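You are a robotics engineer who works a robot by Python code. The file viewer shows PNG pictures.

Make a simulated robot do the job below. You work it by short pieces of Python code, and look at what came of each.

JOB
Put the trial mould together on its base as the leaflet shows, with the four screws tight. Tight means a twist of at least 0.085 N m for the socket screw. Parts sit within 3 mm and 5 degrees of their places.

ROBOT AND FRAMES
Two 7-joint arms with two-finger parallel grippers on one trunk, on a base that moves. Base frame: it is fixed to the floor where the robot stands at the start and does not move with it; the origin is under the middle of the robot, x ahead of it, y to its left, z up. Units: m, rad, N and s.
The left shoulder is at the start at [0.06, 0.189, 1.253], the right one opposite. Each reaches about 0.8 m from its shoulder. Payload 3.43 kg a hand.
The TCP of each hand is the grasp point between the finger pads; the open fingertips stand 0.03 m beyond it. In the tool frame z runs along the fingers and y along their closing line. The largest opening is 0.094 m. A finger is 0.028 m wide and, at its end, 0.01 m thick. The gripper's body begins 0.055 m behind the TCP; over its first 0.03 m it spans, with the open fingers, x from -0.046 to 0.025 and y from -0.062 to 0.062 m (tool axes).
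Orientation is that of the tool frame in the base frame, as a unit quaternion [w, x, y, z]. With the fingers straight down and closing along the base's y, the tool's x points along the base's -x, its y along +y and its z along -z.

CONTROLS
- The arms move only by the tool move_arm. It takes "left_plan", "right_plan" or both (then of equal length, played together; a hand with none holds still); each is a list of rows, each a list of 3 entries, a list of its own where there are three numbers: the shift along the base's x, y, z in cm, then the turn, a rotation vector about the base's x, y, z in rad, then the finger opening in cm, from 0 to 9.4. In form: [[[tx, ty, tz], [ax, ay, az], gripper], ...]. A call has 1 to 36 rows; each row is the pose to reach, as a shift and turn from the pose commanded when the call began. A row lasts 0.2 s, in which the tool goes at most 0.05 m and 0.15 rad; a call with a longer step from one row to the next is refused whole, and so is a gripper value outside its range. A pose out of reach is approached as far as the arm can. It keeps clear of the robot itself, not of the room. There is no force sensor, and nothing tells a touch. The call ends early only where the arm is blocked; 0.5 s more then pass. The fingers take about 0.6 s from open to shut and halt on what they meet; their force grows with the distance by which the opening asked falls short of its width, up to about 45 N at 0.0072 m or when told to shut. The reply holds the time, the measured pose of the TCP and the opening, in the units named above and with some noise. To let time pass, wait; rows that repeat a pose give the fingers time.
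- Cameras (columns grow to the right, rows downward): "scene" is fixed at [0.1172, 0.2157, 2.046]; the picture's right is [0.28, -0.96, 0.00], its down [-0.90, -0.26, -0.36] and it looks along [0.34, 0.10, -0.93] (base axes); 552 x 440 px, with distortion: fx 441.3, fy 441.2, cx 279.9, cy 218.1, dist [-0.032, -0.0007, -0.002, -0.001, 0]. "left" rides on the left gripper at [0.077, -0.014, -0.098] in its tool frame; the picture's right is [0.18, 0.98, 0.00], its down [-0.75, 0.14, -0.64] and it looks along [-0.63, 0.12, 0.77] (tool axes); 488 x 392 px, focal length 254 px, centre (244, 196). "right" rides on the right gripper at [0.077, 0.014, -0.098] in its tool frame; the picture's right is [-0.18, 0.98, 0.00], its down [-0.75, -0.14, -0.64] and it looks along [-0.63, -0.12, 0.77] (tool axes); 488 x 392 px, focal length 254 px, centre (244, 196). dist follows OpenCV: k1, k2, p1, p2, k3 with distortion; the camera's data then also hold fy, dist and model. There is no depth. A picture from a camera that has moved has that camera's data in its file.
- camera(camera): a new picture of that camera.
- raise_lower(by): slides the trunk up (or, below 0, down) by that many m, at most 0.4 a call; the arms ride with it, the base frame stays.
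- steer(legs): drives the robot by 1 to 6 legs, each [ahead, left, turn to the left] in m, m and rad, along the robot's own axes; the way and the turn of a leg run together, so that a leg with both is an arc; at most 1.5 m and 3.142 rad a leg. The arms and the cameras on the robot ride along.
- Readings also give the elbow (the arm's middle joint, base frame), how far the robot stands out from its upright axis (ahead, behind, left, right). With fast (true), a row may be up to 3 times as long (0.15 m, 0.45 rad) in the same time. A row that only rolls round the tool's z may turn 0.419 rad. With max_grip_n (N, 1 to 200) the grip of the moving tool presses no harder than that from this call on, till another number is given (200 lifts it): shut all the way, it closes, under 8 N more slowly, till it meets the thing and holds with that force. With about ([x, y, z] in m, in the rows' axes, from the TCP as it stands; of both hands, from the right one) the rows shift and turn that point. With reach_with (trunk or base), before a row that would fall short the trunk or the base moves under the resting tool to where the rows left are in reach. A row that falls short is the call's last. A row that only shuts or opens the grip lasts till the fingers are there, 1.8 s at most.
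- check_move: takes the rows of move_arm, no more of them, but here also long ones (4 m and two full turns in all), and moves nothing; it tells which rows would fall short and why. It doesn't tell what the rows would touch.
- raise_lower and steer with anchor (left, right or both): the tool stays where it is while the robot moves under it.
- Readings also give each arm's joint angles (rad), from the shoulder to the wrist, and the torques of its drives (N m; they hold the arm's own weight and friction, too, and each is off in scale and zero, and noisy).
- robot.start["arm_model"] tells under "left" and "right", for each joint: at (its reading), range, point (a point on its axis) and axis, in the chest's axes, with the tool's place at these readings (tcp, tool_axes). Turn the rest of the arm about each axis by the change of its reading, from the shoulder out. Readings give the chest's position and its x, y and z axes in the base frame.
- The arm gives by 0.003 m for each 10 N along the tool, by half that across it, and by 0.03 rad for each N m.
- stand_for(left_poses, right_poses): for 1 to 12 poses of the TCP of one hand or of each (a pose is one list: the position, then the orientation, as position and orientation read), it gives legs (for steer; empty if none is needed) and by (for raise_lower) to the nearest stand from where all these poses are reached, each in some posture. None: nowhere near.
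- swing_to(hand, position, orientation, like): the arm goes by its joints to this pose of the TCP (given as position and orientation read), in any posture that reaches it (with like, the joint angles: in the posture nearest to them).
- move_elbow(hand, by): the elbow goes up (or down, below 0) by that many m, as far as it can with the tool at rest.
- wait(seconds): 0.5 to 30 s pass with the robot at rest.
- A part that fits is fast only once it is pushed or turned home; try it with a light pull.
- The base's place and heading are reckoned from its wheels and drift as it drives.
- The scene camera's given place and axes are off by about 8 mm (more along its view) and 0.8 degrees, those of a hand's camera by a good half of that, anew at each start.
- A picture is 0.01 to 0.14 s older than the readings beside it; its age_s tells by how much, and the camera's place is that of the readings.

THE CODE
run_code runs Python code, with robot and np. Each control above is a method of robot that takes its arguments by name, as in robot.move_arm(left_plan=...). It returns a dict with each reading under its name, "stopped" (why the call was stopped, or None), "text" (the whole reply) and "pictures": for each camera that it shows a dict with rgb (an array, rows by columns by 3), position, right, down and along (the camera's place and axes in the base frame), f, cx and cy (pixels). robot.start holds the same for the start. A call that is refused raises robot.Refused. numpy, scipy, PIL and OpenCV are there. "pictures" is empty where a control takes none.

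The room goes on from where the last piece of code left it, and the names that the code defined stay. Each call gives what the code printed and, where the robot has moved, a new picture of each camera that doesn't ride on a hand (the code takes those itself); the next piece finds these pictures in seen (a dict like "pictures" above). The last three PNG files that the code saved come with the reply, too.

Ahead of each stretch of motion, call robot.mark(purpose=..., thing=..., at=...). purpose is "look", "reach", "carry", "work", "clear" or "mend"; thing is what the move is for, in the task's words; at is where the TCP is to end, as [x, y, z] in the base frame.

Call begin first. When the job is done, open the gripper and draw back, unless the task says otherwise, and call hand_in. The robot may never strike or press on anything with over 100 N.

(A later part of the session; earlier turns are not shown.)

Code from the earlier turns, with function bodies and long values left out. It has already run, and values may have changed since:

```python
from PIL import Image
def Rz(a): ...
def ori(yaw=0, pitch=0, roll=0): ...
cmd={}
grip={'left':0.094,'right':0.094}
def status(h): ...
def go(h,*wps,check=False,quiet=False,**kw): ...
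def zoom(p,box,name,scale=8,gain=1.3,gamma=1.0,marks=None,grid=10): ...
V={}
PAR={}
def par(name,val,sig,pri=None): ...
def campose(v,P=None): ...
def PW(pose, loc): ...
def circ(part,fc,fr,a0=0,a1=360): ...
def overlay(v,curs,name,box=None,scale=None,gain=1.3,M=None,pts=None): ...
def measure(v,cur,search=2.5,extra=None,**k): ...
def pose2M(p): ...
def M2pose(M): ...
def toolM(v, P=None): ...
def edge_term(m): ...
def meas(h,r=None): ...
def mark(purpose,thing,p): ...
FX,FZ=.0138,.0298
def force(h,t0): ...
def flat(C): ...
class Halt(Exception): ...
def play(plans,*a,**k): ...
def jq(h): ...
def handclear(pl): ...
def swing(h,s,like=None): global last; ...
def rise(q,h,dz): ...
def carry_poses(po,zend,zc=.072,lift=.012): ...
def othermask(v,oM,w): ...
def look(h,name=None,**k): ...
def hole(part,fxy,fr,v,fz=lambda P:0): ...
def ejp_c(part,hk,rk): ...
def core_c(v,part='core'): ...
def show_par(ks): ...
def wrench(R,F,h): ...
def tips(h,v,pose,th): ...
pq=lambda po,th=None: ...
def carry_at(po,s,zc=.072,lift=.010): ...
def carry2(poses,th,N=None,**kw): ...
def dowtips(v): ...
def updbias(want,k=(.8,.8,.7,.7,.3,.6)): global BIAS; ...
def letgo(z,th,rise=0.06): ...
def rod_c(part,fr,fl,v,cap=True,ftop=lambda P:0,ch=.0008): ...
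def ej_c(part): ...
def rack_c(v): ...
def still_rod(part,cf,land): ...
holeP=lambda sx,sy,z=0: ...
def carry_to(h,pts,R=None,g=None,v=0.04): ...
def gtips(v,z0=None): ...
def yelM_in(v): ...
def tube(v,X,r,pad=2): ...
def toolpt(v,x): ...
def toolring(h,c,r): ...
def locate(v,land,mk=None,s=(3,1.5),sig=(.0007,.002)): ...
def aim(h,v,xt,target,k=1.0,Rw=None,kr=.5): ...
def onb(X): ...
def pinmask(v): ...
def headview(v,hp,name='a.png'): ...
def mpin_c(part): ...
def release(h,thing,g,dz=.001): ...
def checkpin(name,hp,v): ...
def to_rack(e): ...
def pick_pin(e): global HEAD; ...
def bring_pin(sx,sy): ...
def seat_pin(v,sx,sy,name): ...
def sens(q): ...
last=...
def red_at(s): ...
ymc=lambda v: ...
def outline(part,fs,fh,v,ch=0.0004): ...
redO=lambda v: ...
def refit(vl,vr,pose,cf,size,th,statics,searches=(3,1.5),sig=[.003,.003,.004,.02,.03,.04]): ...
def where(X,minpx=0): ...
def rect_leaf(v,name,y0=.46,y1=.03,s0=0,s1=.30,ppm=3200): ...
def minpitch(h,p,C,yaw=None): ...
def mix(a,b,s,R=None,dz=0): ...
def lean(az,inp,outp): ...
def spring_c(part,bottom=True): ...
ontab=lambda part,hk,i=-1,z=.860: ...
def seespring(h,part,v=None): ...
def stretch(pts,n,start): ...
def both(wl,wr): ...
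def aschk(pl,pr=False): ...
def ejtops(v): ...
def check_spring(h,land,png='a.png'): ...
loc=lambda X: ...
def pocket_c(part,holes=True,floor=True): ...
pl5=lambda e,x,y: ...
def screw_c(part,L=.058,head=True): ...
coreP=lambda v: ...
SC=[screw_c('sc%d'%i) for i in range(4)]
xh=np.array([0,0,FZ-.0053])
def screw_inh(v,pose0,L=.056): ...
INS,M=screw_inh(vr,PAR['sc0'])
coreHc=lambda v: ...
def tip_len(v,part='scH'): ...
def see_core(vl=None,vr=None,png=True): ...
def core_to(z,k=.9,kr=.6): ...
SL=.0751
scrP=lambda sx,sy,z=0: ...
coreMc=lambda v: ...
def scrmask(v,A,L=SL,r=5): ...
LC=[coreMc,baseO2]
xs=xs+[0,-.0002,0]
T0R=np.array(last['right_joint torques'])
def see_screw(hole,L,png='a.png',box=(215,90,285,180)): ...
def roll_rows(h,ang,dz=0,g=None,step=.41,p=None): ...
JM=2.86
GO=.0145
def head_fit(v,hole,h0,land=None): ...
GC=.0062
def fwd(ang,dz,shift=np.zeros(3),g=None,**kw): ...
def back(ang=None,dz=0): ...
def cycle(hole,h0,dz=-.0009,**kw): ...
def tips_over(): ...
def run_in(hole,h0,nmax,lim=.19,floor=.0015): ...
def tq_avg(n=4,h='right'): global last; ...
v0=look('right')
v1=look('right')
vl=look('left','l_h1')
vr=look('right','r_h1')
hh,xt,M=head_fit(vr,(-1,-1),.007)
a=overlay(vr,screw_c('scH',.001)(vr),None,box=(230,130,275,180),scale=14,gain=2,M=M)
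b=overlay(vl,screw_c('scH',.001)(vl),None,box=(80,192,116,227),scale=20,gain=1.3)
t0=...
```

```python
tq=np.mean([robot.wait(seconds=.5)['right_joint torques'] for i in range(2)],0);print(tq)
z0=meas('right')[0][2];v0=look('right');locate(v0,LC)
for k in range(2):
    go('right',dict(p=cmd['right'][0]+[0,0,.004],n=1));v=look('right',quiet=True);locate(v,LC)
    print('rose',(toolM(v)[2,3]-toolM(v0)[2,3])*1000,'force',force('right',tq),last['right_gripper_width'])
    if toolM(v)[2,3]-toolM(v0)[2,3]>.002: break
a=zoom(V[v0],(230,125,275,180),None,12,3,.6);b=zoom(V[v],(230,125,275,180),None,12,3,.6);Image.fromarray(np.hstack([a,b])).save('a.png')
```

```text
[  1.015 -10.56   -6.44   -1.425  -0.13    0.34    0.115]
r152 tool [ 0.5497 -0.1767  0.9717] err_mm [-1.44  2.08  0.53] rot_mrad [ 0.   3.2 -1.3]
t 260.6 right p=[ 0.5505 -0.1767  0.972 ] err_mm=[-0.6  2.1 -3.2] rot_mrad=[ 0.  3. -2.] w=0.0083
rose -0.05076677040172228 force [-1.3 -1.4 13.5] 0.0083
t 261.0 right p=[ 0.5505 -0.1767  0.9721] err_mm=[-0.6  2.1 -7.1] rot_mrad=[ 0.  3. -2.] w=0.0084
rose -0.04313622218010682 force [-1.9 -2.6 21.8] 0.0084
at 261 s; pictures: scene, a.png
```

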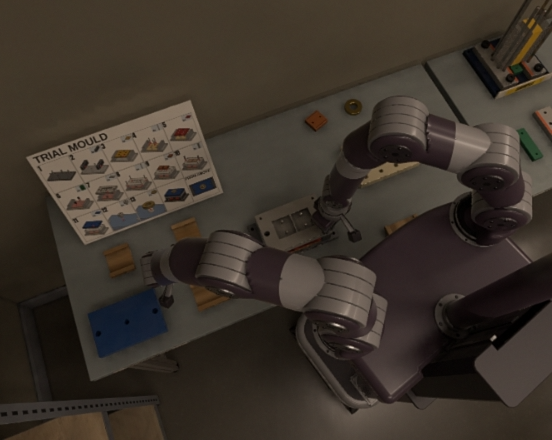

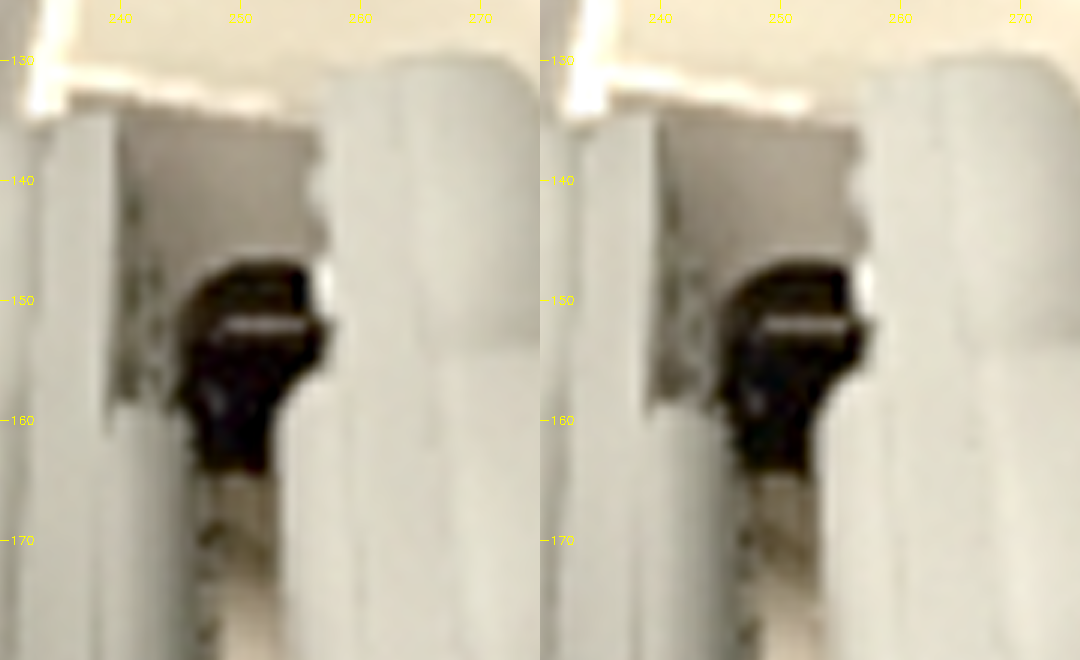

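```python
go('right',dict(p=cmd['right'][0]+[0,0,-.008],n=1),quiet=True)
def twist(steps,g=None):
    p0,R0=cmd['right'];a=np.cumsum(steps);play({'right':[(p0,R0@Rz(x),grip['right'] if g is None else g) for x in a]},quiet=True)
    print('t',last['time_s'],'tq',last['right_joint torques'][6],'j7',jq('right')[6],status('right'))
twist([.3,.3,.25,.1,.04,.01]);print(tq_avg(4))
```

```text
t 262.9 tq 0.19 j7 1.59 right p=[ 0.5524 -0.1775  0.9727] err_mm=[1.2 1.3 1.5] rot_mrad=[-2. -1. -1.] w=0.0084
[[0.09   0.04   0.03   0.11  ]
 [1.595  1.597  1.599  1.6   ]
 [0.0083 0.0083 0.0083 0.0083]]
0.0675
at 265 s; pictures: scene
```

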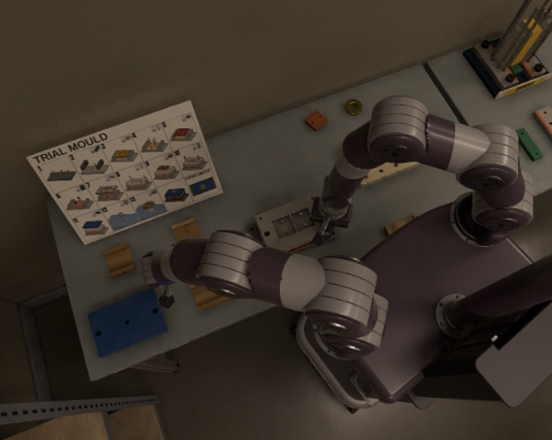

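```python
twist([.1,.04,.01]);twist([.06,.04,.03]);twist([.03,.03,.03])
play({'right':[(cmd['right'][0],cmd['right'][1],GO)]},quiet=True)
twist([-.4,-.3,-.1,-.04,-.01]);twist([-.3,-.06,-.04,-.03]);twist([-.3,-.03,-.03,-.03])
```

```text
t 265.8 tq 0.21 j7 1.703 right p=[ 0.5522 -0.1774  0.9727] err_mm=[1.1 1.4 1.5] rot_mrad=[-0.  1.  1.] w=0.0084
t 266.7 tq 0.23 j7 1.827 right p=[ 0.5525 -0.1775  0.9726] err_mm=[1.4 1.3 1.4] rot_mrad=[-3.  3.  3.] w=0.0085
t 267.5 tq 0.27 j7 1.887 right p=[ 0.5525 -0.1777  0.9726] err_mm=[1.3 1.1 1.4] rot_mrad=[3. 3. 6.] w=0.0086
t 269.5 tq 0.1 j7 1.114 right p=[ 0.5498 -0.1777  0.9721] err_mm=[-1.3  1.1  0.9] rot_mrad=[ 2. -2. -1.] w=0.0146
t 270.7 tq 0.1 j7 0.682 right p=[ 0.5505 -0.1765  0.9723] err_mm=[-0.7  2.3  1.1] rot_mrad=[-2.  2. -2.] w=0.0146
t 271.8 tq 0.04 j7 0.305 right p=[ 0.5509 -0.1767  0.972 ] err_mm=[-0.2  2.   0.8] rot_mrad=[-5. -0. -6.] w=0.0145
at 272 s; pictures: scene
```

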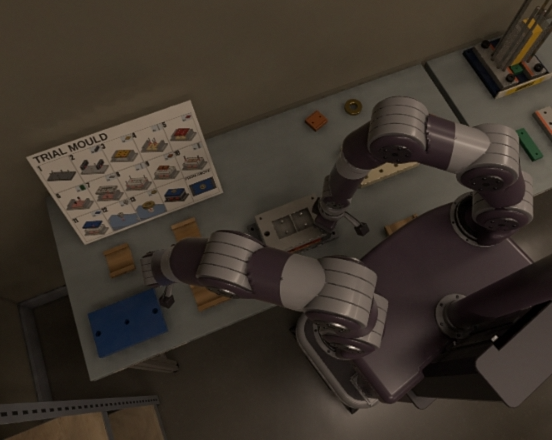

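```python
Rs=ori(40);left_in=[1,2,3]
def fetch_screw(i,first=False):
    global INS,xs,vr
    part='sc%d'%i;p0=cmd['right'][0].copy();hs=PAR[part][:3]+[0,0,FZ+.012]
    mark('reach','screw',PAR[part][:3]+[0,0,FZ-.0053])
    d=hs-p0;u=d/np.linalg.norm(d);top=1.003
    w=carry_to('right',[p0+[0,0,.015],[*(p0+u*.03)[:2],top],[*(hs-u*.03)[:2],top],hs],Rs,v=.045)
    for j,x in enumerate(w): x['g']=GO if j<2 else .018
    go('right',*w,quiet=True)
    v=look('right');SCs=[SC[j] for j in left_in];locate(v,[rack_c]+SCs);print('  corr',np.round(PAR['vw_'+v]*1000,1))
    go('right',dict(**aim('right',v,xh,PAR[part][:3],1.0,Rs),n=2),quiet=True)
    v=look('right');locate(v,[rack_c]+SCs);A=np.linalg.inv(toolM(v))@pose2M(PAR[part])
    Mp=[m for c in SC[i](v) for m in[measure(v,c,1.5)] if m];n=sum(len(m['t']) for m in Mp);res=np.median(np.abs(np.concatenate([edge_term(m)[0](PAR) for m in Mp])))*.3
    print('  head in tool',np.round(A[:3,3]*1000,1),'n',n,'res',round(res,2))
    if n<25 or res>.5 or np.abs(A[:2,3]).max()>.003: overlay(v,SC[i](v),'a.png',box=(150,60,350,230));raise Halt('screw not there')
    a=aim('right',v,xh,PAR[part][:3],.8);rows=[dict(**a,n=1)] if np.linalg.norm(a['p']-cmd['right'][0])>.0006 else []
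    go('right',*rows,dict(g=.0058,n=1),quiet=True);left_in.remove(i)
    v=look('right');locate(v,[rack_c]+[SC[j] for j in left_in]);INS,M=screw_inh(v,PAR[part]);xs=(INS@[0,0,-SL,1])[:3]
    print('  w',last['right_gripper_width'],'tip in tool',xs*1000);vr=v
    return overlay(v,screw_c('scH')(v),None,box=(220,95,280,185),scale=9,M=M)
# clearance of the turning hand to the parked left hand
for hole in((-1,1),(1,1)):
    pts=[(scrP(*hole,z),ori(y),.0145) for y in range(0,360,20) for z in(.03,.11)];print(handclear({'right':pts,'left':[(*cmd['left'],.0146)]*len(pts)}).min())
a=fetch_screw(1);Image.fromarray(a).save('a.png')
```

```text
39.0
62.0
r155 tool [ 0.7131 -0.4184  0.9869] err_mm [-0.33 -0.4   0.72] rot_mrad [-2.7  1.8 -2.8]
  corr [ 0.6 -0.4  0.5  0.3  0.5 -0.6]
r156 tool [ 0.7128 -0.4159  0.9697] err_mm [-0.34  1.2   2.02] rot_mrad [-5.7  2.4 -4.8]
  head in tool [ 0.7 -0.9 24.7] n 83 res 0.11
r157 tool [ 0.712  -0.4173  0.9683] err_mm [-1.26  0.76  0.72] rot_mrad [ 0.7 -0.7 -6.6]
screw in tool [-0.7251 -0.0738 24.2673] [ 10.7335   4.5595 692.5437] n 39
  w 0.0089 tip in tool [-0.1413 -0.7031 99.3624]
at 276 s; pictures: scene, a.png
```

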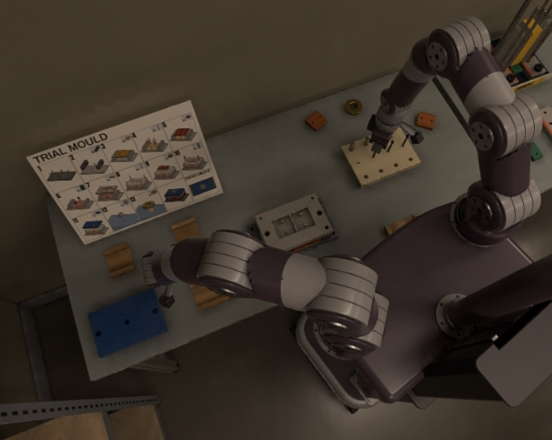

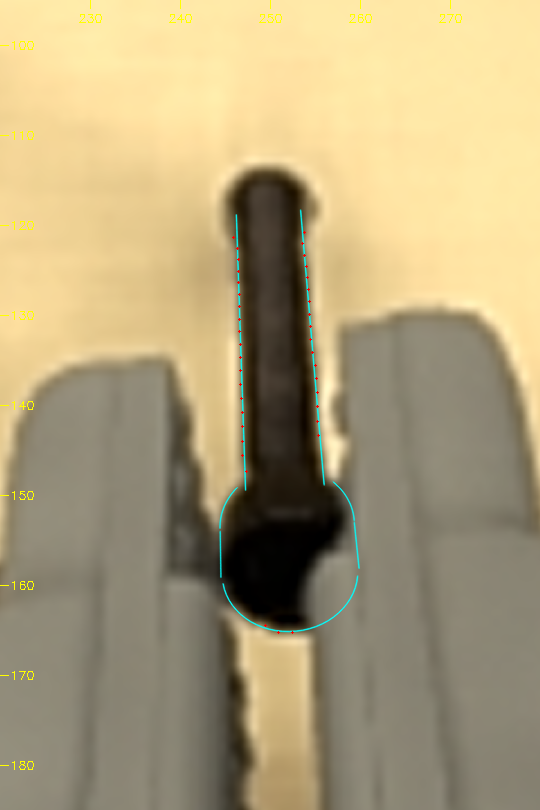

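```python
def shank_c(part):
    def cf(v):
        o,_=campose(v);d=o-PAR[part][:3];a=np.degrees(np.arctan2(d[1],d[0])-PAR[part][3])
        return screw_c(part,SL-.004)(v)+[circ(part,lambda P:np.array([0,0,-SL+.0006]),lambda P:P['sc_dim'][2],a-50,a+50)]
    return cf
def bring_screw(hole):
    global vr,T0R,xs,INS
    p0=cmd['right'][0].copy();hs=scrP(*hole,.008)-Rs@xs;d=hs-p0;d[2]=0;u=d/np.linalg.norm(d)
    mark('carry','screw',scrP(*hole,.0121)+[0,0,FZ-.005])
    w=carry_to('right',[p0+[0,0,.03],p0+[0,0,.065]+u*.004,[*(p0+u*.035)[:2],1.062],[*(hs-u*.025)[:2],1.062],hs],Rs,v=.042)
    go('right',*w);T0R=np.array(last['right_joint torques'])
    v=look('right');A=toolM(v)@INS;M=locate(v,LC,scrmask(v,A));vr=v
    print('  corr',np.round(PAR['vw_'+v]*1000,1),'tip - hole',np.round((toolpt(v,xs)-scrP(*hole))*1000,2))
    par('scH',M2pose(toolM(v)@INS),1)
    overlay(v,coreMc(v)+shank_c('scH')(v),'a.png',box=(215,80,285,175),gain=1.6,pts=toolpt(v,xs))
bring_screw((1,1))
```

```text
t 279.4 right p=[ 0.6461 -0.0225  1.0478] err_mm=[-0.2  1.8  0. ] rot_mrad=[-3. -3. -4.] w=0.0089
r158 tool [ 0.6461 -0.0222  1.0467] err_mm [-0.22  2.11 -1.04] rot_mrad [-1.4 -2.9 -5. ]
Traceback (most recent call last):
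  File "code26", line 37, in fit
    M=[m for v,cf in pairs for c in cf(v) for m in [measure(v,c,s)] if m]
                                    ~~^^^
  File "code33", line 35, in f
    for c in cf(v):
             ~~^^^
  File "code139", line 8, in <lambda>
    coreMc=lambda v:outline('coreM',lambda P:P['c_size'],lambda P:P['c_h'][0],v)+core_c(v,'coreM')[-6:]+pocket_c('coreM',holes=False)(v)
                                                                                 ~~~~~~^^^^^^^^^^^
  File "code57", line 28, in core_c
    C.append(hole(part,lambda P,sy=sy:(0,sy*P['pil'][0]),lambda P:P['c_r'][1],v))
             ~~~~^^^^^^^^^^^^^^^^^^^^^^^^^^^^^^^^^^^^^^^^^^^^^^^^^^^^^^^^^^^^^^^
TypeError: 'tuple' object is not callable
at 279 s; pictures: scene
```

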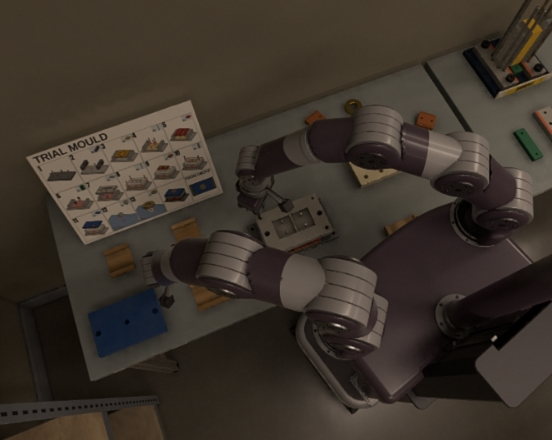

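```python
def hole(part,fxy,fr,v,fz=lambda P:0):
    """inner rim of a chamfered hole, the arc that the camera can see"""
    fc=lambda P:np.array([*fxy(P),fz(P)-P['p_ch'][0]]);o,_=campose(v);d=o-PW(PAR[part],fc(PAR))[0];el=np.degrees(np.arctan2(d[2],np.hypot(*d[:2])));a=np.degrees(np.arctan2(d[1],d[0])-PAR[part][3])
    return circ(part,fc,fr) if el>50 else circ(part,fc,fr,a+50+(50-el),a+310-(50-el))
v=vr='r158';A=toolM(v)@INS;M=locate(v,LC,scrmask(v,A))
print('  corr',np.round(PAR['vw_'+v]*1000,1),'tip - hole',np.round((toolpt(v,xs)-scrP(1,1))*1000,2))
par('scH',M2pose(toolM(v)@INS),1)
overlay(v,coreMc(v)+shank_c('scH')(v),'a.png',box=(215,80,285,175),gain=1.6,pts=toolpt(v,xs));overlay(v,[m['cur'] for m in M],'b.png',box=(60,0,400,200),M=M)
```

```text
corr [ 0.1  0.1  0.2  0.5  0.1 -0.4] tip - hole [0.19 2.18 7.18]
at 279 s; pictures: a.png, b.png
```

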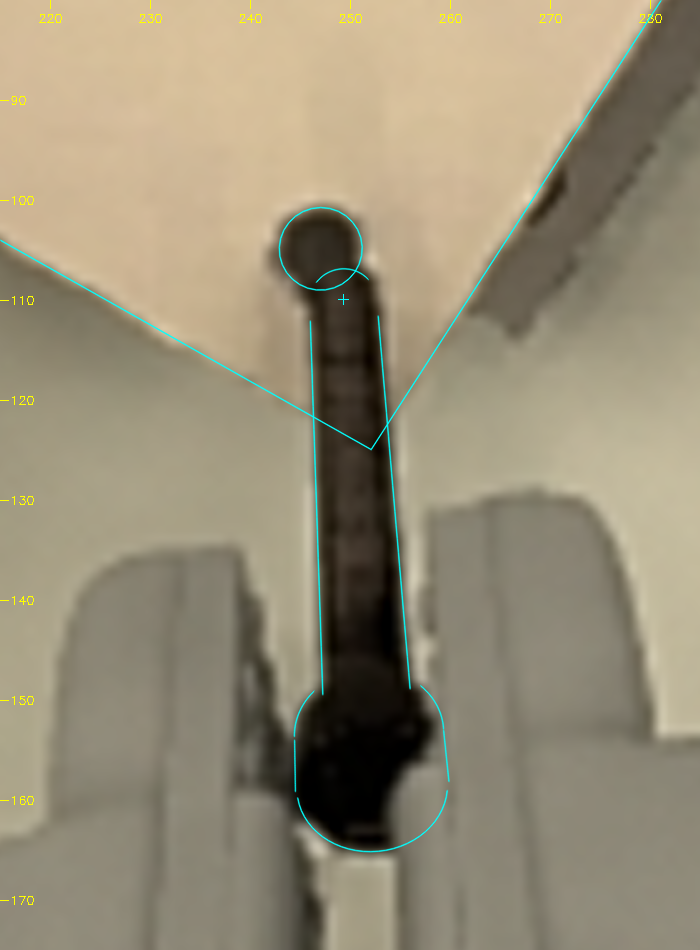

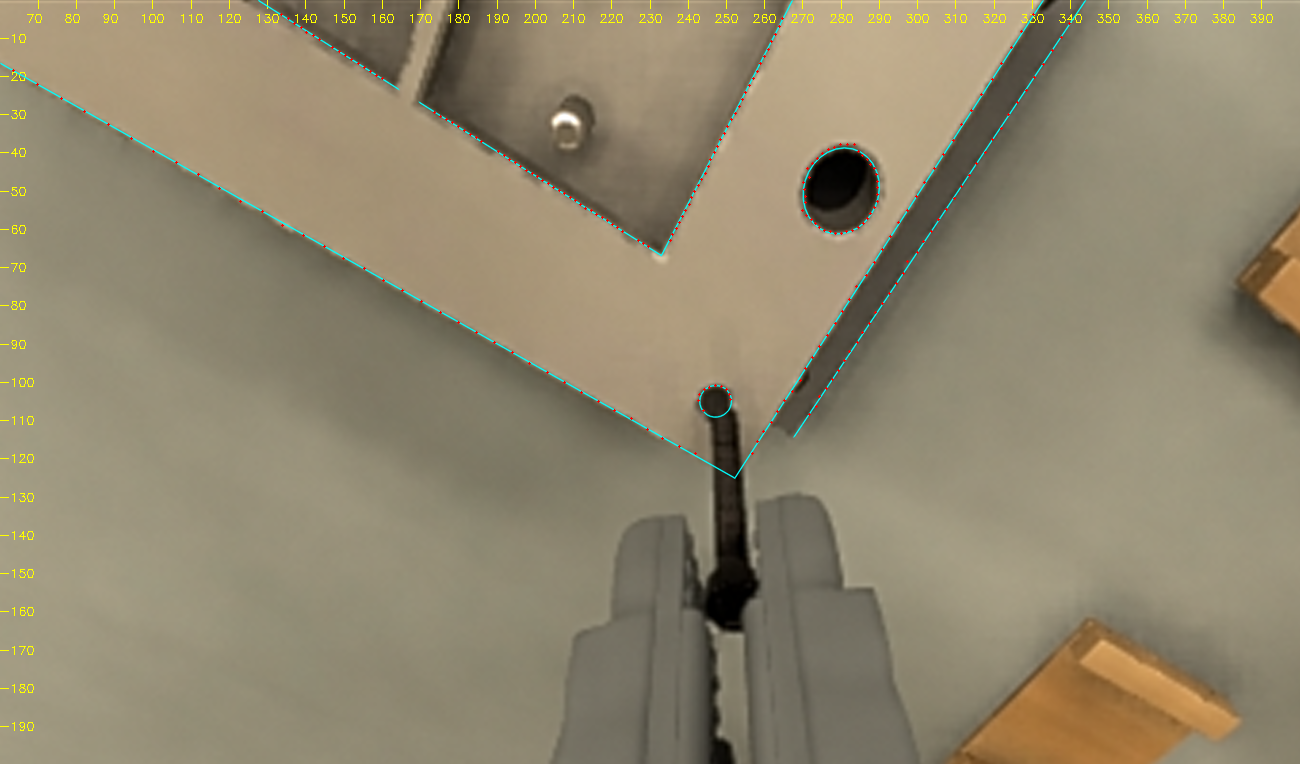

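```python
def feed_screw(H):
    global vr
    a=aim('right',vr,xs,scrP(*H,.002),.85,Rs)
    go('right',dict(**a,n=2),dict(p=a['p']+[0,0,-.003],n=1),dict(p=a['p']+[0,0,-.009],n=1),quiet=True)
    vr=see_screw(H,.066,png='a.png');d=toolpt(vr,xs)-scrP(*H)
    if d[2]>-.005 or force('right',T0R)[2]<-5: raise Halt('not in')
    a=aim('right',vr,(INS@[0,0,0,1])[:3],scrP(*H,.057),.6,Rs)
    go('right',dict(**a,n=1),dict(p=a['p']+[0,0,-.008],n=1),dict(p=a['p']+[0,0,-.036],n=2),dict(p=a['p']+[0,0,-.043],n=1),dict(p=a['p']+[0,0,-.0478],n=1),quiet=True)
    vr=see_screw(H,.009,png='b.png');print(status('right'),jq('right'))
feed_screw((1,1))
```

```text
r159 tool [ 0.6463 -0.0248  1.0336] err_mm [ 0.06  1.39 -0.01] rot_mrad [-1.3 -1.4 -1. ]
tip - hole [ 0.13 -0.82 -6.11] head - hole [ 0.2   0.09 68.98] force [ 0.3 -0.2 -0.1] tq7 0.05
r160 tool [ 0.6461 -0.0254  0.9766] err_mm [-0.04  0.84  2.83] rot_mrad [ 0.1 -3.4 -0.9]
tip - hole [ -0.44  -1.43 -62.5 ] head - hole [-0.44 -0.71 12.59] force [ 0.3 -0.6 -8.1] tq7 0.06
right p=[ 0.6462 -0.026   0.9776] err_mm=[0.1 0.2 3.8] rot_mrad=[ 1. -4. -1.] w=0.0089 [-0.749  1.007  0.271  1.187  0.002  0.675  0.276]
at 283 s; pictures: scene, a.png, b.png
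```

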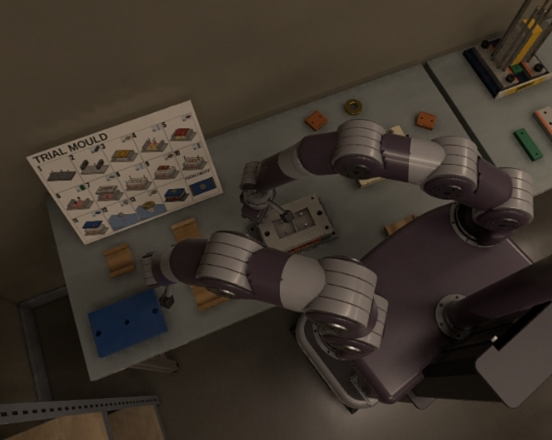

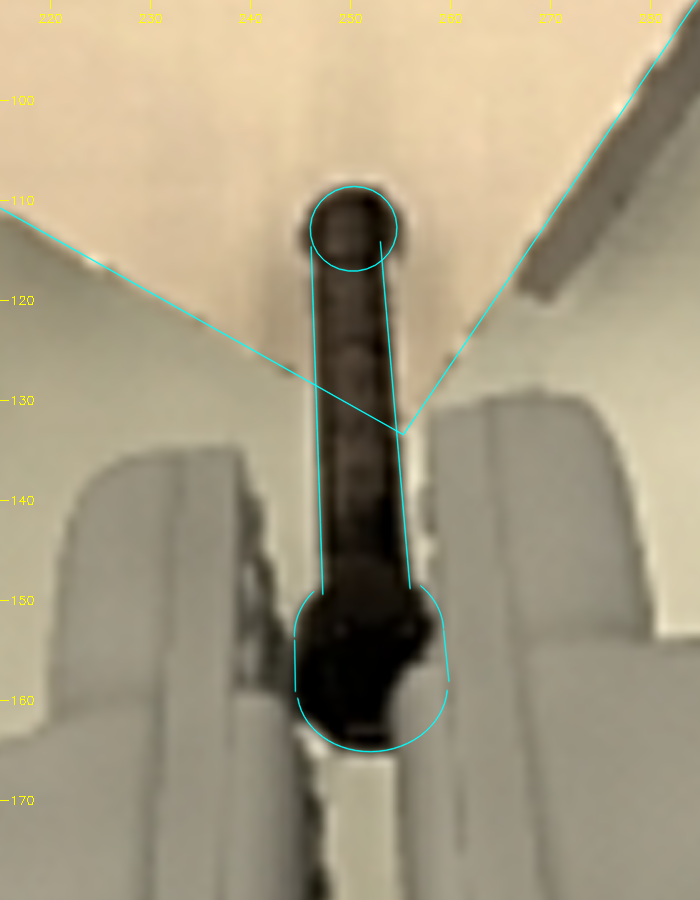

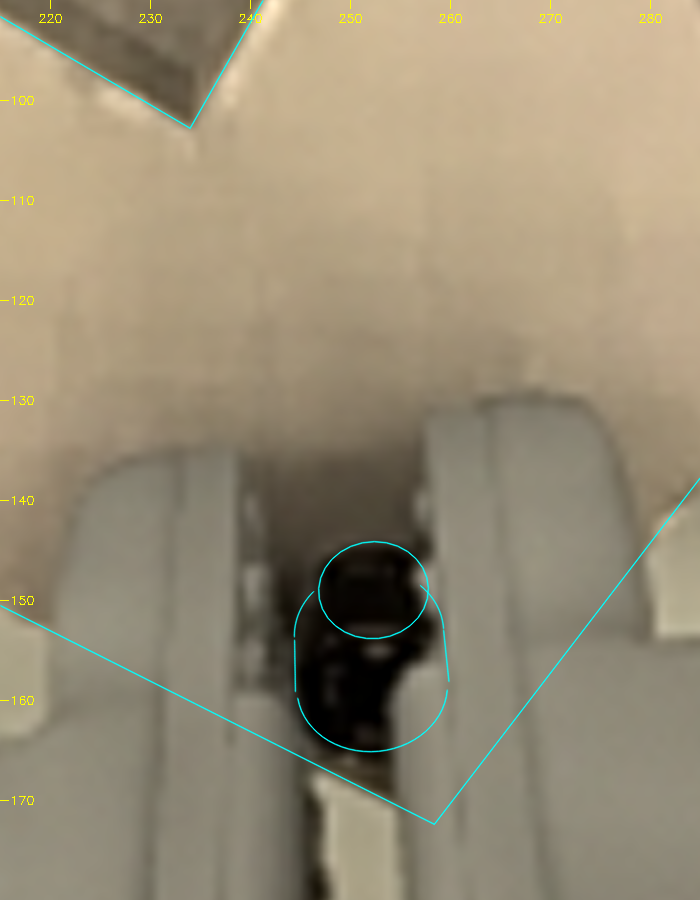

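```python
def rolls(p,R,ang,dz,g,tail=()):
    body=abs(ang)-sum(tail);n=int(np.ceil(body/.412));a=np.r_[np.linspace(0,body,n+1)[1:],body+np.cumsum(tail)]*np.sign(ang)
    return [(p+np.array([0,0,dz])*x/ang,R@Rz(x),g) for x in a]
def run_screw(H):
    p,R=cmd['right'];mark('work','screw',scrP(*H,.0018+FZ));tot=JM-jq('right')[6]
    play({'right':rolls(p,R,tot,0,grip['right'],(.1,.04,.02))},quiet=True);print('free running torque',last['right_joint torques'][6],'force',force('right',T0R))
    p,R=cmd['right'];p=p+[0,0,.0018];play({'right':[(p,R,GO)]+rolls(p,R,-2*JM,0,GO)},quiet=True)
    h0=.0118;ims=[]
    for k in range(6):
        v=look('right',quiet=True);hh,xt,M=head_fit(v,H,h0);ims.append(overlay(v,screw_c('scH',.001)(v),None,box=(232,130,272,175),scale=5.5,gain=2.2,M=M))
        d=toolpt(v,[0,0,FZ])-scrP(*H);print('  t',last['time_s'],'j7',jq('right')[6],'tips',np.round(d*1000,1),'expected head',round(h0*1000,1))
        if abs(hh-h0)>.0022: Image.fromarray(np.hstack(ims)).save('a.png');raise Halt('head height')
        if k==5: break
        want=max(h0-.0009-.0054,.0017);sh=np.r_[-.35*d[:2],np.clip(.7*(want-d[2]),-.0016,.0003)]
        p,R=cmd['right'];pts=[(p,R,GC)];f=rolls(p,R,2*JM,0,GC);f=[(q+sh*(i+1)/len(f),Q,g) for i,(q,Q,g) in enumerate(f)];p,R=f[-1][:2]
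        play({'right':pts+f+[(p,R,GO)]+rolls(p,R,-2*JM,0,GO)},quiet=True);h0-=.00088;tot+=2*JM
    Image.fromarray(np.hstack(ims)).save('a.png');print('turns',tot/2/np.pi)
run_screw((1,1))
```

```text
free running torque 0.12 force [-3.1 -3.1 -3.8]
  head - hole [ 0.23  0.33 12.58] in tool [ 1.41 -0.3  24.24] n 38
  t 288.5 j7 -2.866 tips [-0.7 -0.8  7. ] expected head 11.8
  head - hole [ 0.    0.06 11.71] in tool [ 1.35  1.11 24.  ] n 25
  t 295.5 j7 -2.868 tips [-1.8  0.1  5.9] expected head 10.9
  head - hole [ 0.2   0.15 10.76] in tool [ 0.7  -0.53 24.02] n 32
  t 302.6 j7 -2.873 tips [-0.  -0.7  5. ] expected head 10.0
  head - hole [0.02 0.09 9.6 ] in tool [ 1.4   0.28 23.8 ] n 27
  t 309.7 j7 -2.868 tips [-1.3 -0.6  3.6] expected head 9.2
  head - hole [0.46 0.08 9.54] in tool [ 0.53 -0.27 23.47] n 40
  t 316.6 j7 -2.873 tips [ 0.2 -0.4  3.2] expected head 8.3
  head - hole [0.36 0.27 8.86] in tool [ 0.1  -0.19 23.85] n 39
  t 323.4 j7 -2.869 tips [0.4 0.1 2.9] expected head 7.4
turns 4.963087745377663
at 323 s; pictures: scene, a.png
```

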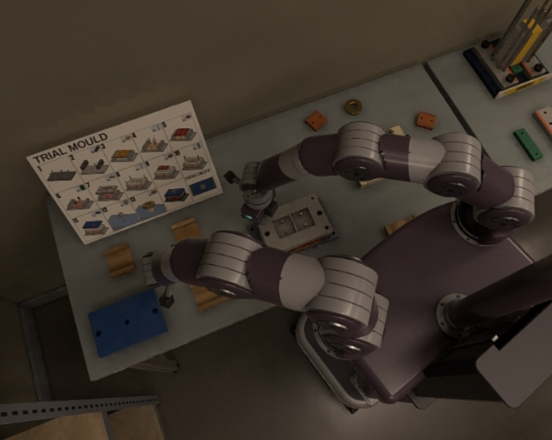

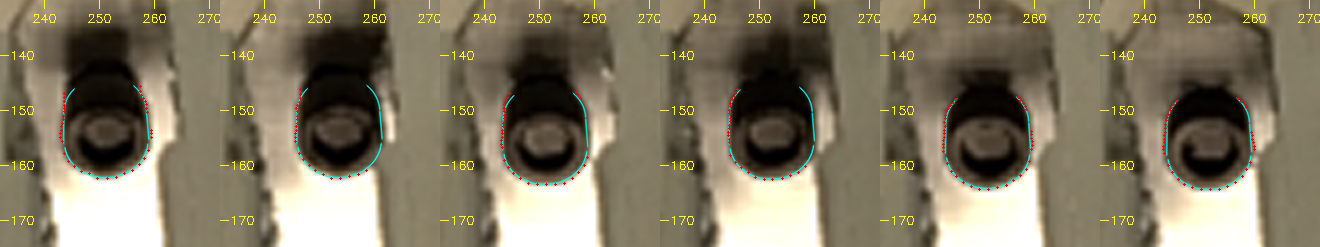

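```python
TAIL=(.1,.04,.03,.03)
def firm(H,ang,dz=0,close=True):
    p,R=cmd['right'];pts=([(p,R,0.0001)] if close else [])+rolls(p,R,ang,dz,.0001,TAIL);play({'right':pts},quiet=True)
    print('  t',last['time_s'],'tq7',last['right_joint torques'][6],'j7',jq('right')[6],'tips',round(tips_over()*1000,1),'w',last['right_gripper_width']);return last['right_joint torques'][6]
def rewind(H,ang,h0):
    p,R=cmd['right'];play({'right':[(p,R,GO)]+rolls(p,R,-ang,0,GO)},quiet=True);v=look('right',quiet=True);hh,xt,M=head_fit(v,H,h0)
    overlay(v,screw_c('scH',.001)(v),'a.png',box=(232,130,272,175),scale=12,gain=2.2,M=M);return v
tq=firm((1,1),2*JM,-.0009)
```

```text
t 327.9 tq7 0.14 j7 2.852 tips 1.6 w 0.0085
at 328 s; pictures: scene
```

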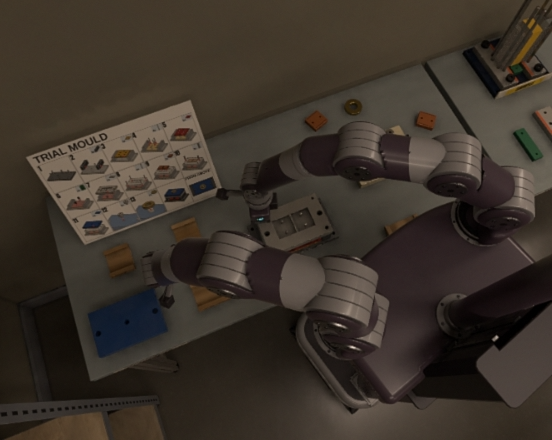

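```python
v=rewind((1,1),2*JM,.008)
tq=firm((1,1),3.1)
```

```text
head - hole [0.42 0.16 8.21] in tool [-0.41 -0.71 24.05] n 45
  t 334.8 tq7 0.09 j7 0.232 tips 2.1 w 0.0081
at 335 s; pictures: scene, a.png
```

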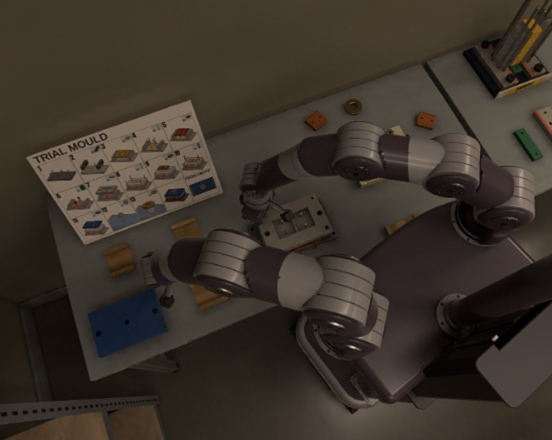

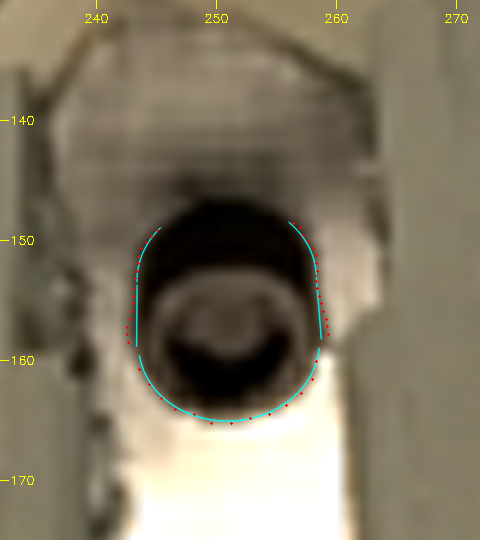

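```python
tq=firm((1,1),1.3,close=False)
if tq<.2: tq=firm((1,1),JM-jq('right')[6],close=False)
```

```text
t 336.4 tq7 0.18 j7 1.529 tips 2.4 w 0.0082
  t 338.0 tq7 0.2 j7 2.862 tips 1.3 w 0.0087
at 338 s; pictures: scene
```

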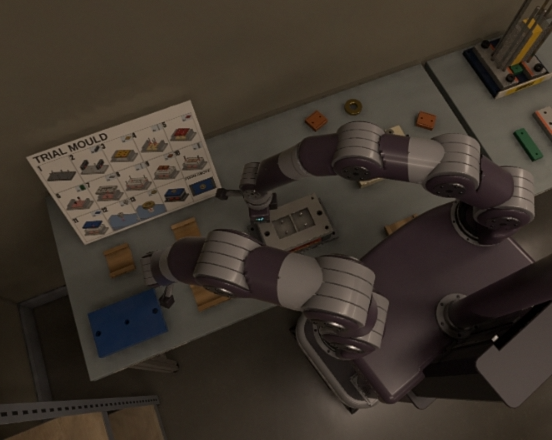

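```python
v=rewind((1,1),4.0,.0075)
tq=firm((1,1),1.0)
tq=firm((1,1),.3,close=False)
twist([.03,.03,.03])
```

```text
head - hole [-0.06 -0.06  7.18] in tool [ 0.15  0.61 24.31] n 27
  t 342.8 tq7 0.05 j7 -0.122 tips 1.7 w 0.0091
  t 344.0 tq7 0.13 j7 0.166 tips 1.8 w 0.0082
t 344.8 tq 0.11 j7 0.246 right p=[ 0.646  -0.0241  0.9707] err_mm=[-1.4  1.3  0.2] rot_mrad=[ 1. -0.  4.] w=0.008
at 345 s; pictures: scene, a.png
```

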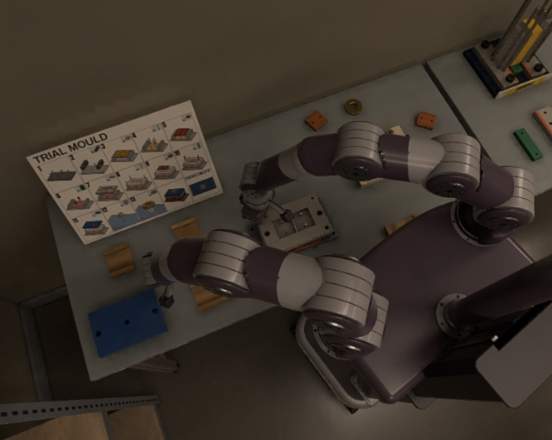

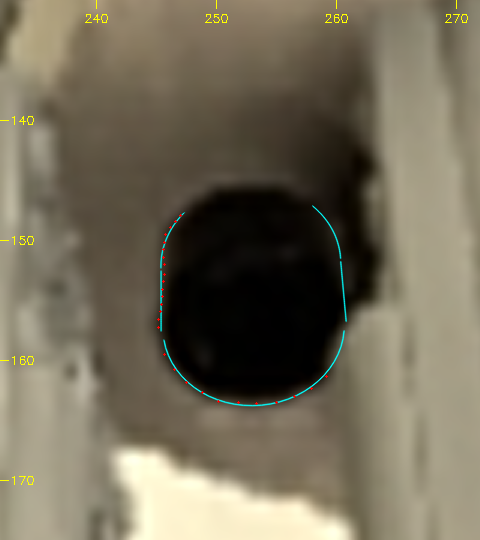

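```python
for k in range(3):
    tq=firm((1,1),.87,close=False)
    if tq>.33: break
print(last['right_joint torques'],status('right'))
```

```text
t 346.3 tq7 0.13 j7 1.14 tips 0.5 w 0.0086
  t 347.7 tq7 0.21 j7 1.995 tips 1.0 w 0.0086
  t 349.1 tq7 0.2 j7 2.868 tips 1.1 w 0.0085
[-0.19, -13.99, -8.29, -3.68, 0.14, 0.28, 0.2] right p=[ 0.6461 -0.025   0.9713] err_mm=[-1.2  0.4  0.8] rot_mrad=[-4. -1.  2.] w=0.0085
at 349 s; pictures: scene
```

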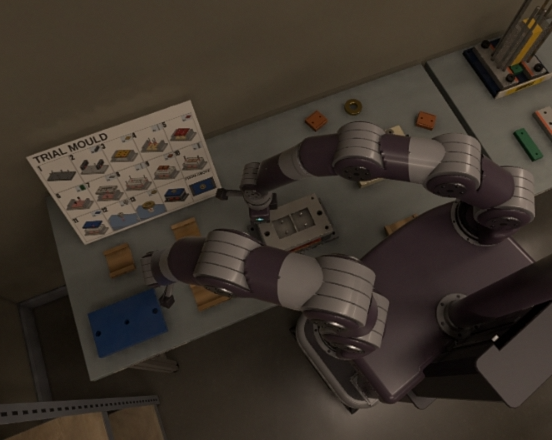

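```python
vA=look('right');locate(vA,LC)
play({'right':[(cmd['right'][0],cmd['right'][1],.0001)]},max_grip_n=10)
tq0=np.array(last['right_joint torques']);v0=look('right',quiet=True);locate(v0,LC)
go('right',dict(p=cmd['right'][0]+[0,0,.005],n=1));v=look('right',quiet=True);locate(v,LC)
print('rose',(toolM(v)[2,3]-toolM(v0)[2,3])*1000,'force',force('right',tq0),last['right_gripper_width'])
a=zoom(V[vA],(230,125,275,180),None,12,2.5,.7);b=zoom(V[v],(230,125,275,180),None,12,2.5,.7);Image.fromarray(np.hstack([a,b])).save('a.png')
```

```text
r169 tool [ 0.6464 -0.0239  0.9713] err_mm [-0.94  1.55  0.81] rot_mrad [-2.7 -0.4  1.9]
t 349.5 right p=[ 0.6461 -0.025   0.9713] err_mm=[-1.2  0.4  0.8] rot_mrad=[-1. -2. -7.] w=0.0093
t 350.2 right p=[ 0.6467 -0.0238  0.9742] err_mm=[-0.7  1.6 -1.3] rot_mrad=[-4. -1. -7.] w=0.0093
rose 1.7422438275985774 force [-1.  -1.2  7.5] 0.0093
at 350 s; pictures: scene, a.png
```

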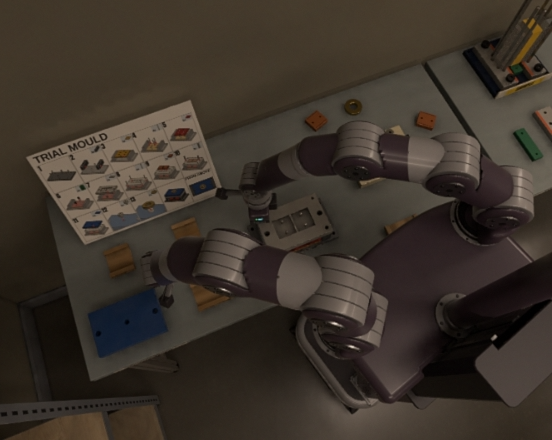

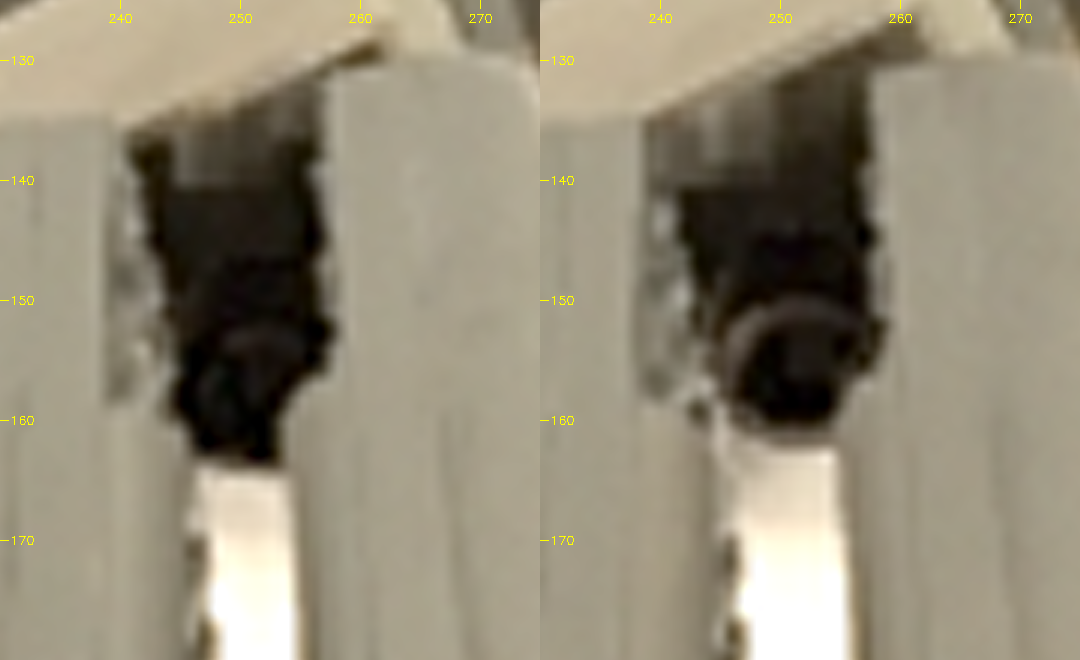

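```python
p,R=cmd['right'];mark('clear','second screw',p+[0,0,.02]);play({'right':[(p,R,GO)]},quiet=True,max_grip_n=200)
a=fetch_screw(2);Image.fromarray(a).save('b.png')
def bring_screw(H):
    global vr,T0R,xs,INS
    p0=cmd['right'][0].copy();hs=scrP(*H,.007)-Rs@xs+[0,-.0015,0];d=hs-p0;d[2]=0;u=d/np.linalg.norm(d)
    mark('carry','screw',scrP(*H,.0121)+[0,0,FZ-.005])
    w=carry_to('right',[p0+[0,0,.03],p0+[0,0,.065]+u*.004,[*(p0+u*.035)[:2],1.062],[*(hs-u*.025)[:2],1.062],hs],Rs,v=.042)
    go('right',*w);T0R=np.array(last['right_joint torques'])
    v=look('right');A=toolM(v)@INS;M=locate(v,LC,scrmask(v,A));vr=v
    print('  corr',np.round(PAR['vw_'+v]*1000,1),'tip - hole',np.round((toolpt(v,xs)-scrP(*H))*1000,2))
    par('scH',M2pose(toolM(v)@INS),1)
    overlay(v,coreMc(v)+shank_c('scH')(v),'a.png',box=(215,80,285,175),gain=1.6,pts=toolpt(v,xs))
if .008<last['right_gripper_width']<.0097: bring_screw((-1,1))
```

```text
r172 tool [ 0.7123 -0.4677  0.9872] err_mm [-0.24  0.29  0.79] rot_mrad [-2.1 -0.2 -2.7]
  corr [ 0.4 -0.8 -0.   0.5  1.3 -0.6]
r173 tool [ 0.712  -0.4672  0.9691] err_mm [-0.48  0.33  0.6 ] rot_mrad [-2.7  0.9 -3.5]
  head in tool [ 0.6 -0.1 24.4] n 82 res 0.12
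r174 tool [ 0.7128 -0.4665  0.9684] err_mm [ 0.29  1.06 -0.06] rot_mrad [-4.3  3.2 -4.4]
screw in tool [ 0.5224  0.0392 24.2035] [  0.9291   1.2049 694.9253] n 45
  w 0.0089 tip in tool [ 0.6291  0.0051 99.3034]
t 362.5 right p=[ 0.5546 -0.0241  1.0486] err_mm=[1.1 0.2 1.9] rot_mrad=[-5.  3. -1.] w=0.0089
r175 tool [ 0.5539 -0.0231  1.048 ] err_mm [0.52 1.15 1.32] rot_mrad [-4.4  1.6 -2.2]
  corr [ 0.5 -0.6 -0.6  2.   0.6 -2.2] tip - hole [ 0.88 -1.16  7.72]
at 363 s; pictures: scene, b.png, a.png
```

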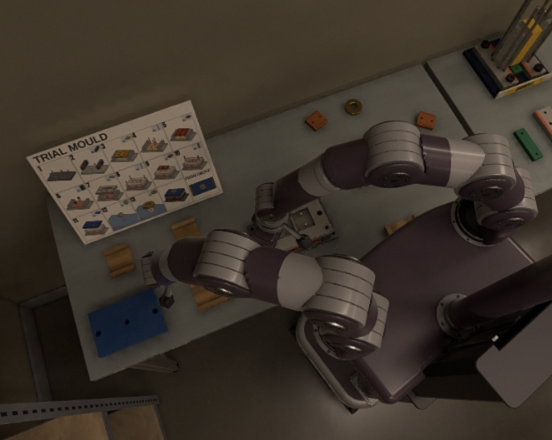

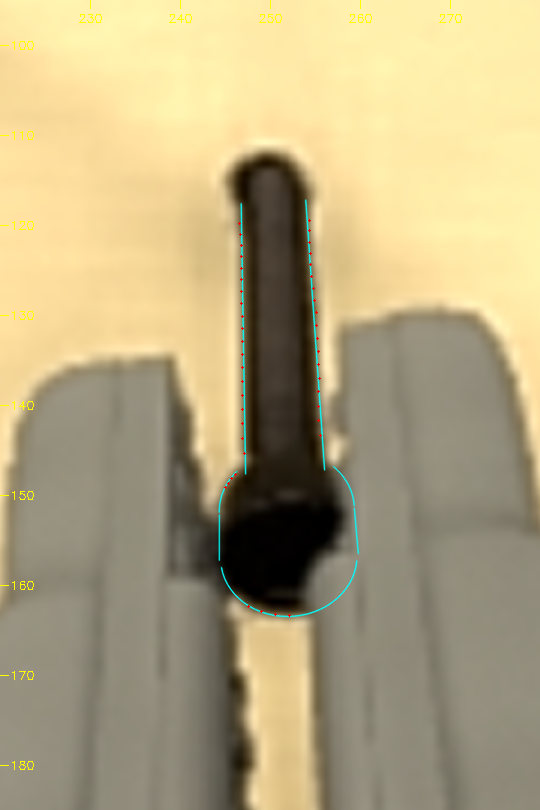

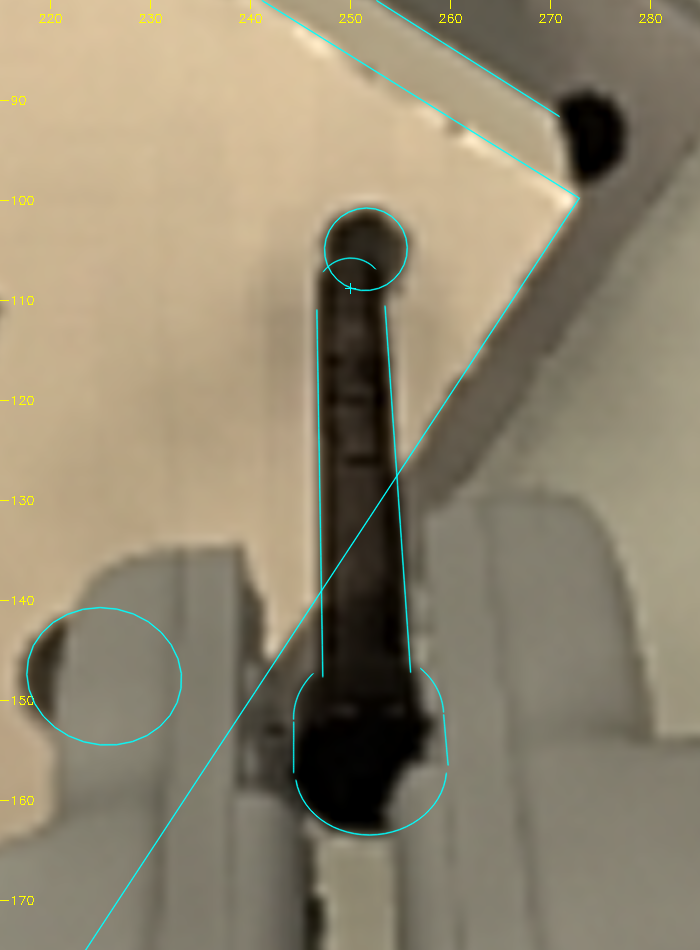

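```python
feed_screw((-1,1))
```

```text
r176 tool [ 0.5521 -0.0226  1.0322] err_mm [-0.48  0.81  0.23] rot_mrad [-6.   2.8 -6.1]
tip - hole [-0.28 -0.71 -7.54] head - hole [-0.06 -0.42 67.55] force [-0.5 -0.1  0.3] tq7 0.09
r177 tool [ 0.553  -0.0227  0.9777] err_mm [0.42 0.51 4.08] rot_mrad [ 2.6 -0.3  0.2]
tip - hole [ -0.2    0.19 -62.31] head - hole [-0.22 -0.19 12.79] force [-1.6 -0.7 -6.8] tq7 0.12
right p=[ 0.5534 -0.0233  0.9785] err_mm=[ 0.8 -0.1  4.9] rot_mrad=[ 3. -1.  1.] w=0.0089 [-0.923  0.813  0.501  1.276  0.     0.543  0.449]
at 365 s; pictures: scene, a.png, b.png
```

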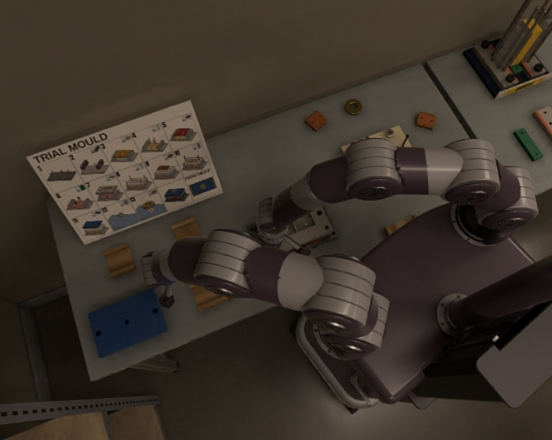

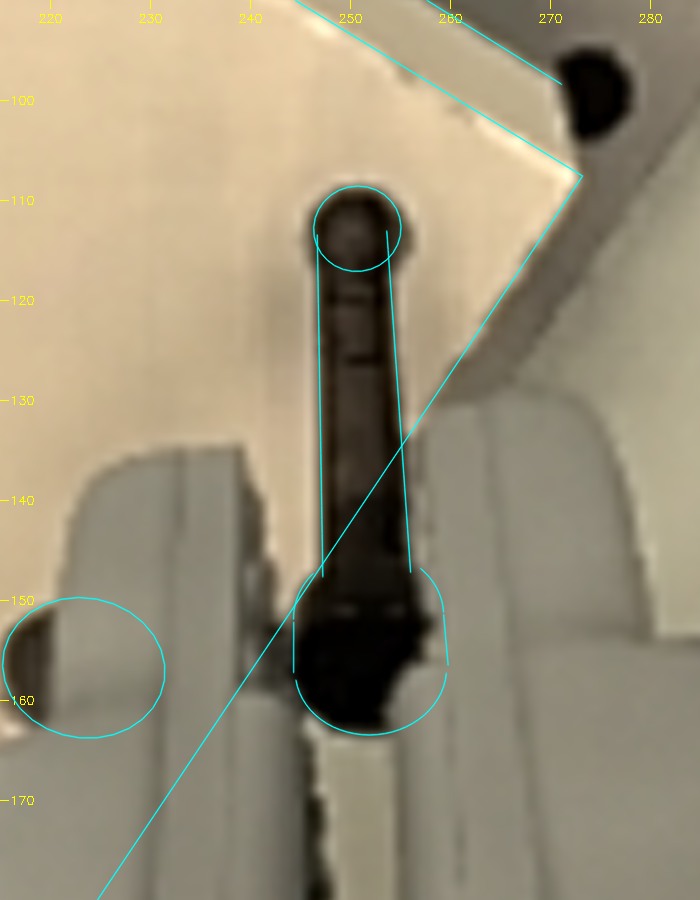

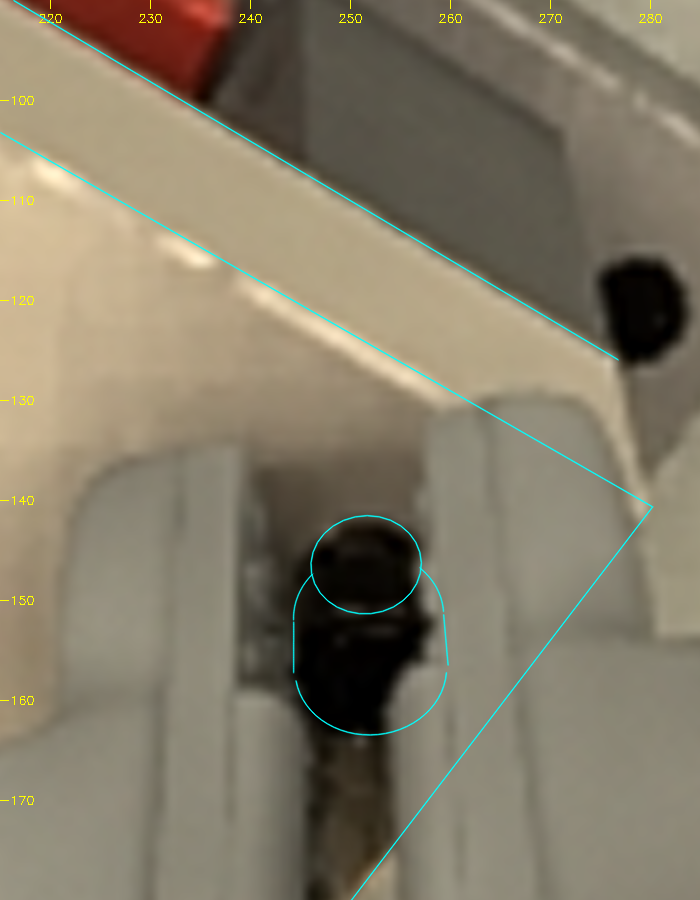

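```python
n0=len(V);run_screw((-1,1));vs3=list(V)[n0:]
tq=firm((-1,1),3.4,-.0007)
```

```text
free running torque 0.11 force [-1.9  2.7 -5.4]
  head - hole [ 0.48 -0.47 10.87] in tool [-0.13  0.59 24.73] n 25
  t 370.7 j7 -2.868 tips [0.1 0.  5.8] expected head 11.8
  head - hole [ 0.02  0.08 10.  ] in tool [ 0.53  0.41 25.29] n 28
  t 377.7 j7 -2.862 tips [-0.6 -0.   5.5] expected head 10.9
  head - hole [ 0.02  0.03 10.36] in tool [ 0.42  0.31 24.87] n 28
  t 384.5 j7 -2.868 tips [-0.5 -0.1  5.4] expected head 10.0
  head - hole [ 0.19 -0.04  9.4 ] in tool [ 0.74  0.12 23.78] n 31
  t 391.4 j7 -2.864 tips [-0.4 -0.5  3.4] expected head 9.2
  head - hole [-0.05  0.12  8.1 ] in tool [-0.16  0.65 25.18] n 27
  t 398.3 j7 -2.862 tips [-0.5  0.7  3.5] expected head 8.3
  head - hole [ 0.14 -0.16  7.51] in tool [ 0.44  0.27 24.35] n 27
  t 405.2 j7 -2.866 tips [-0.4 -0.3  2.1] expected head 7.4
turns 4.935553940222766
  t 408.4 tq7 0.21 j7 0.543 tips 1.8 w 0.0083
at 408 s; pictures: scene, a.png
```

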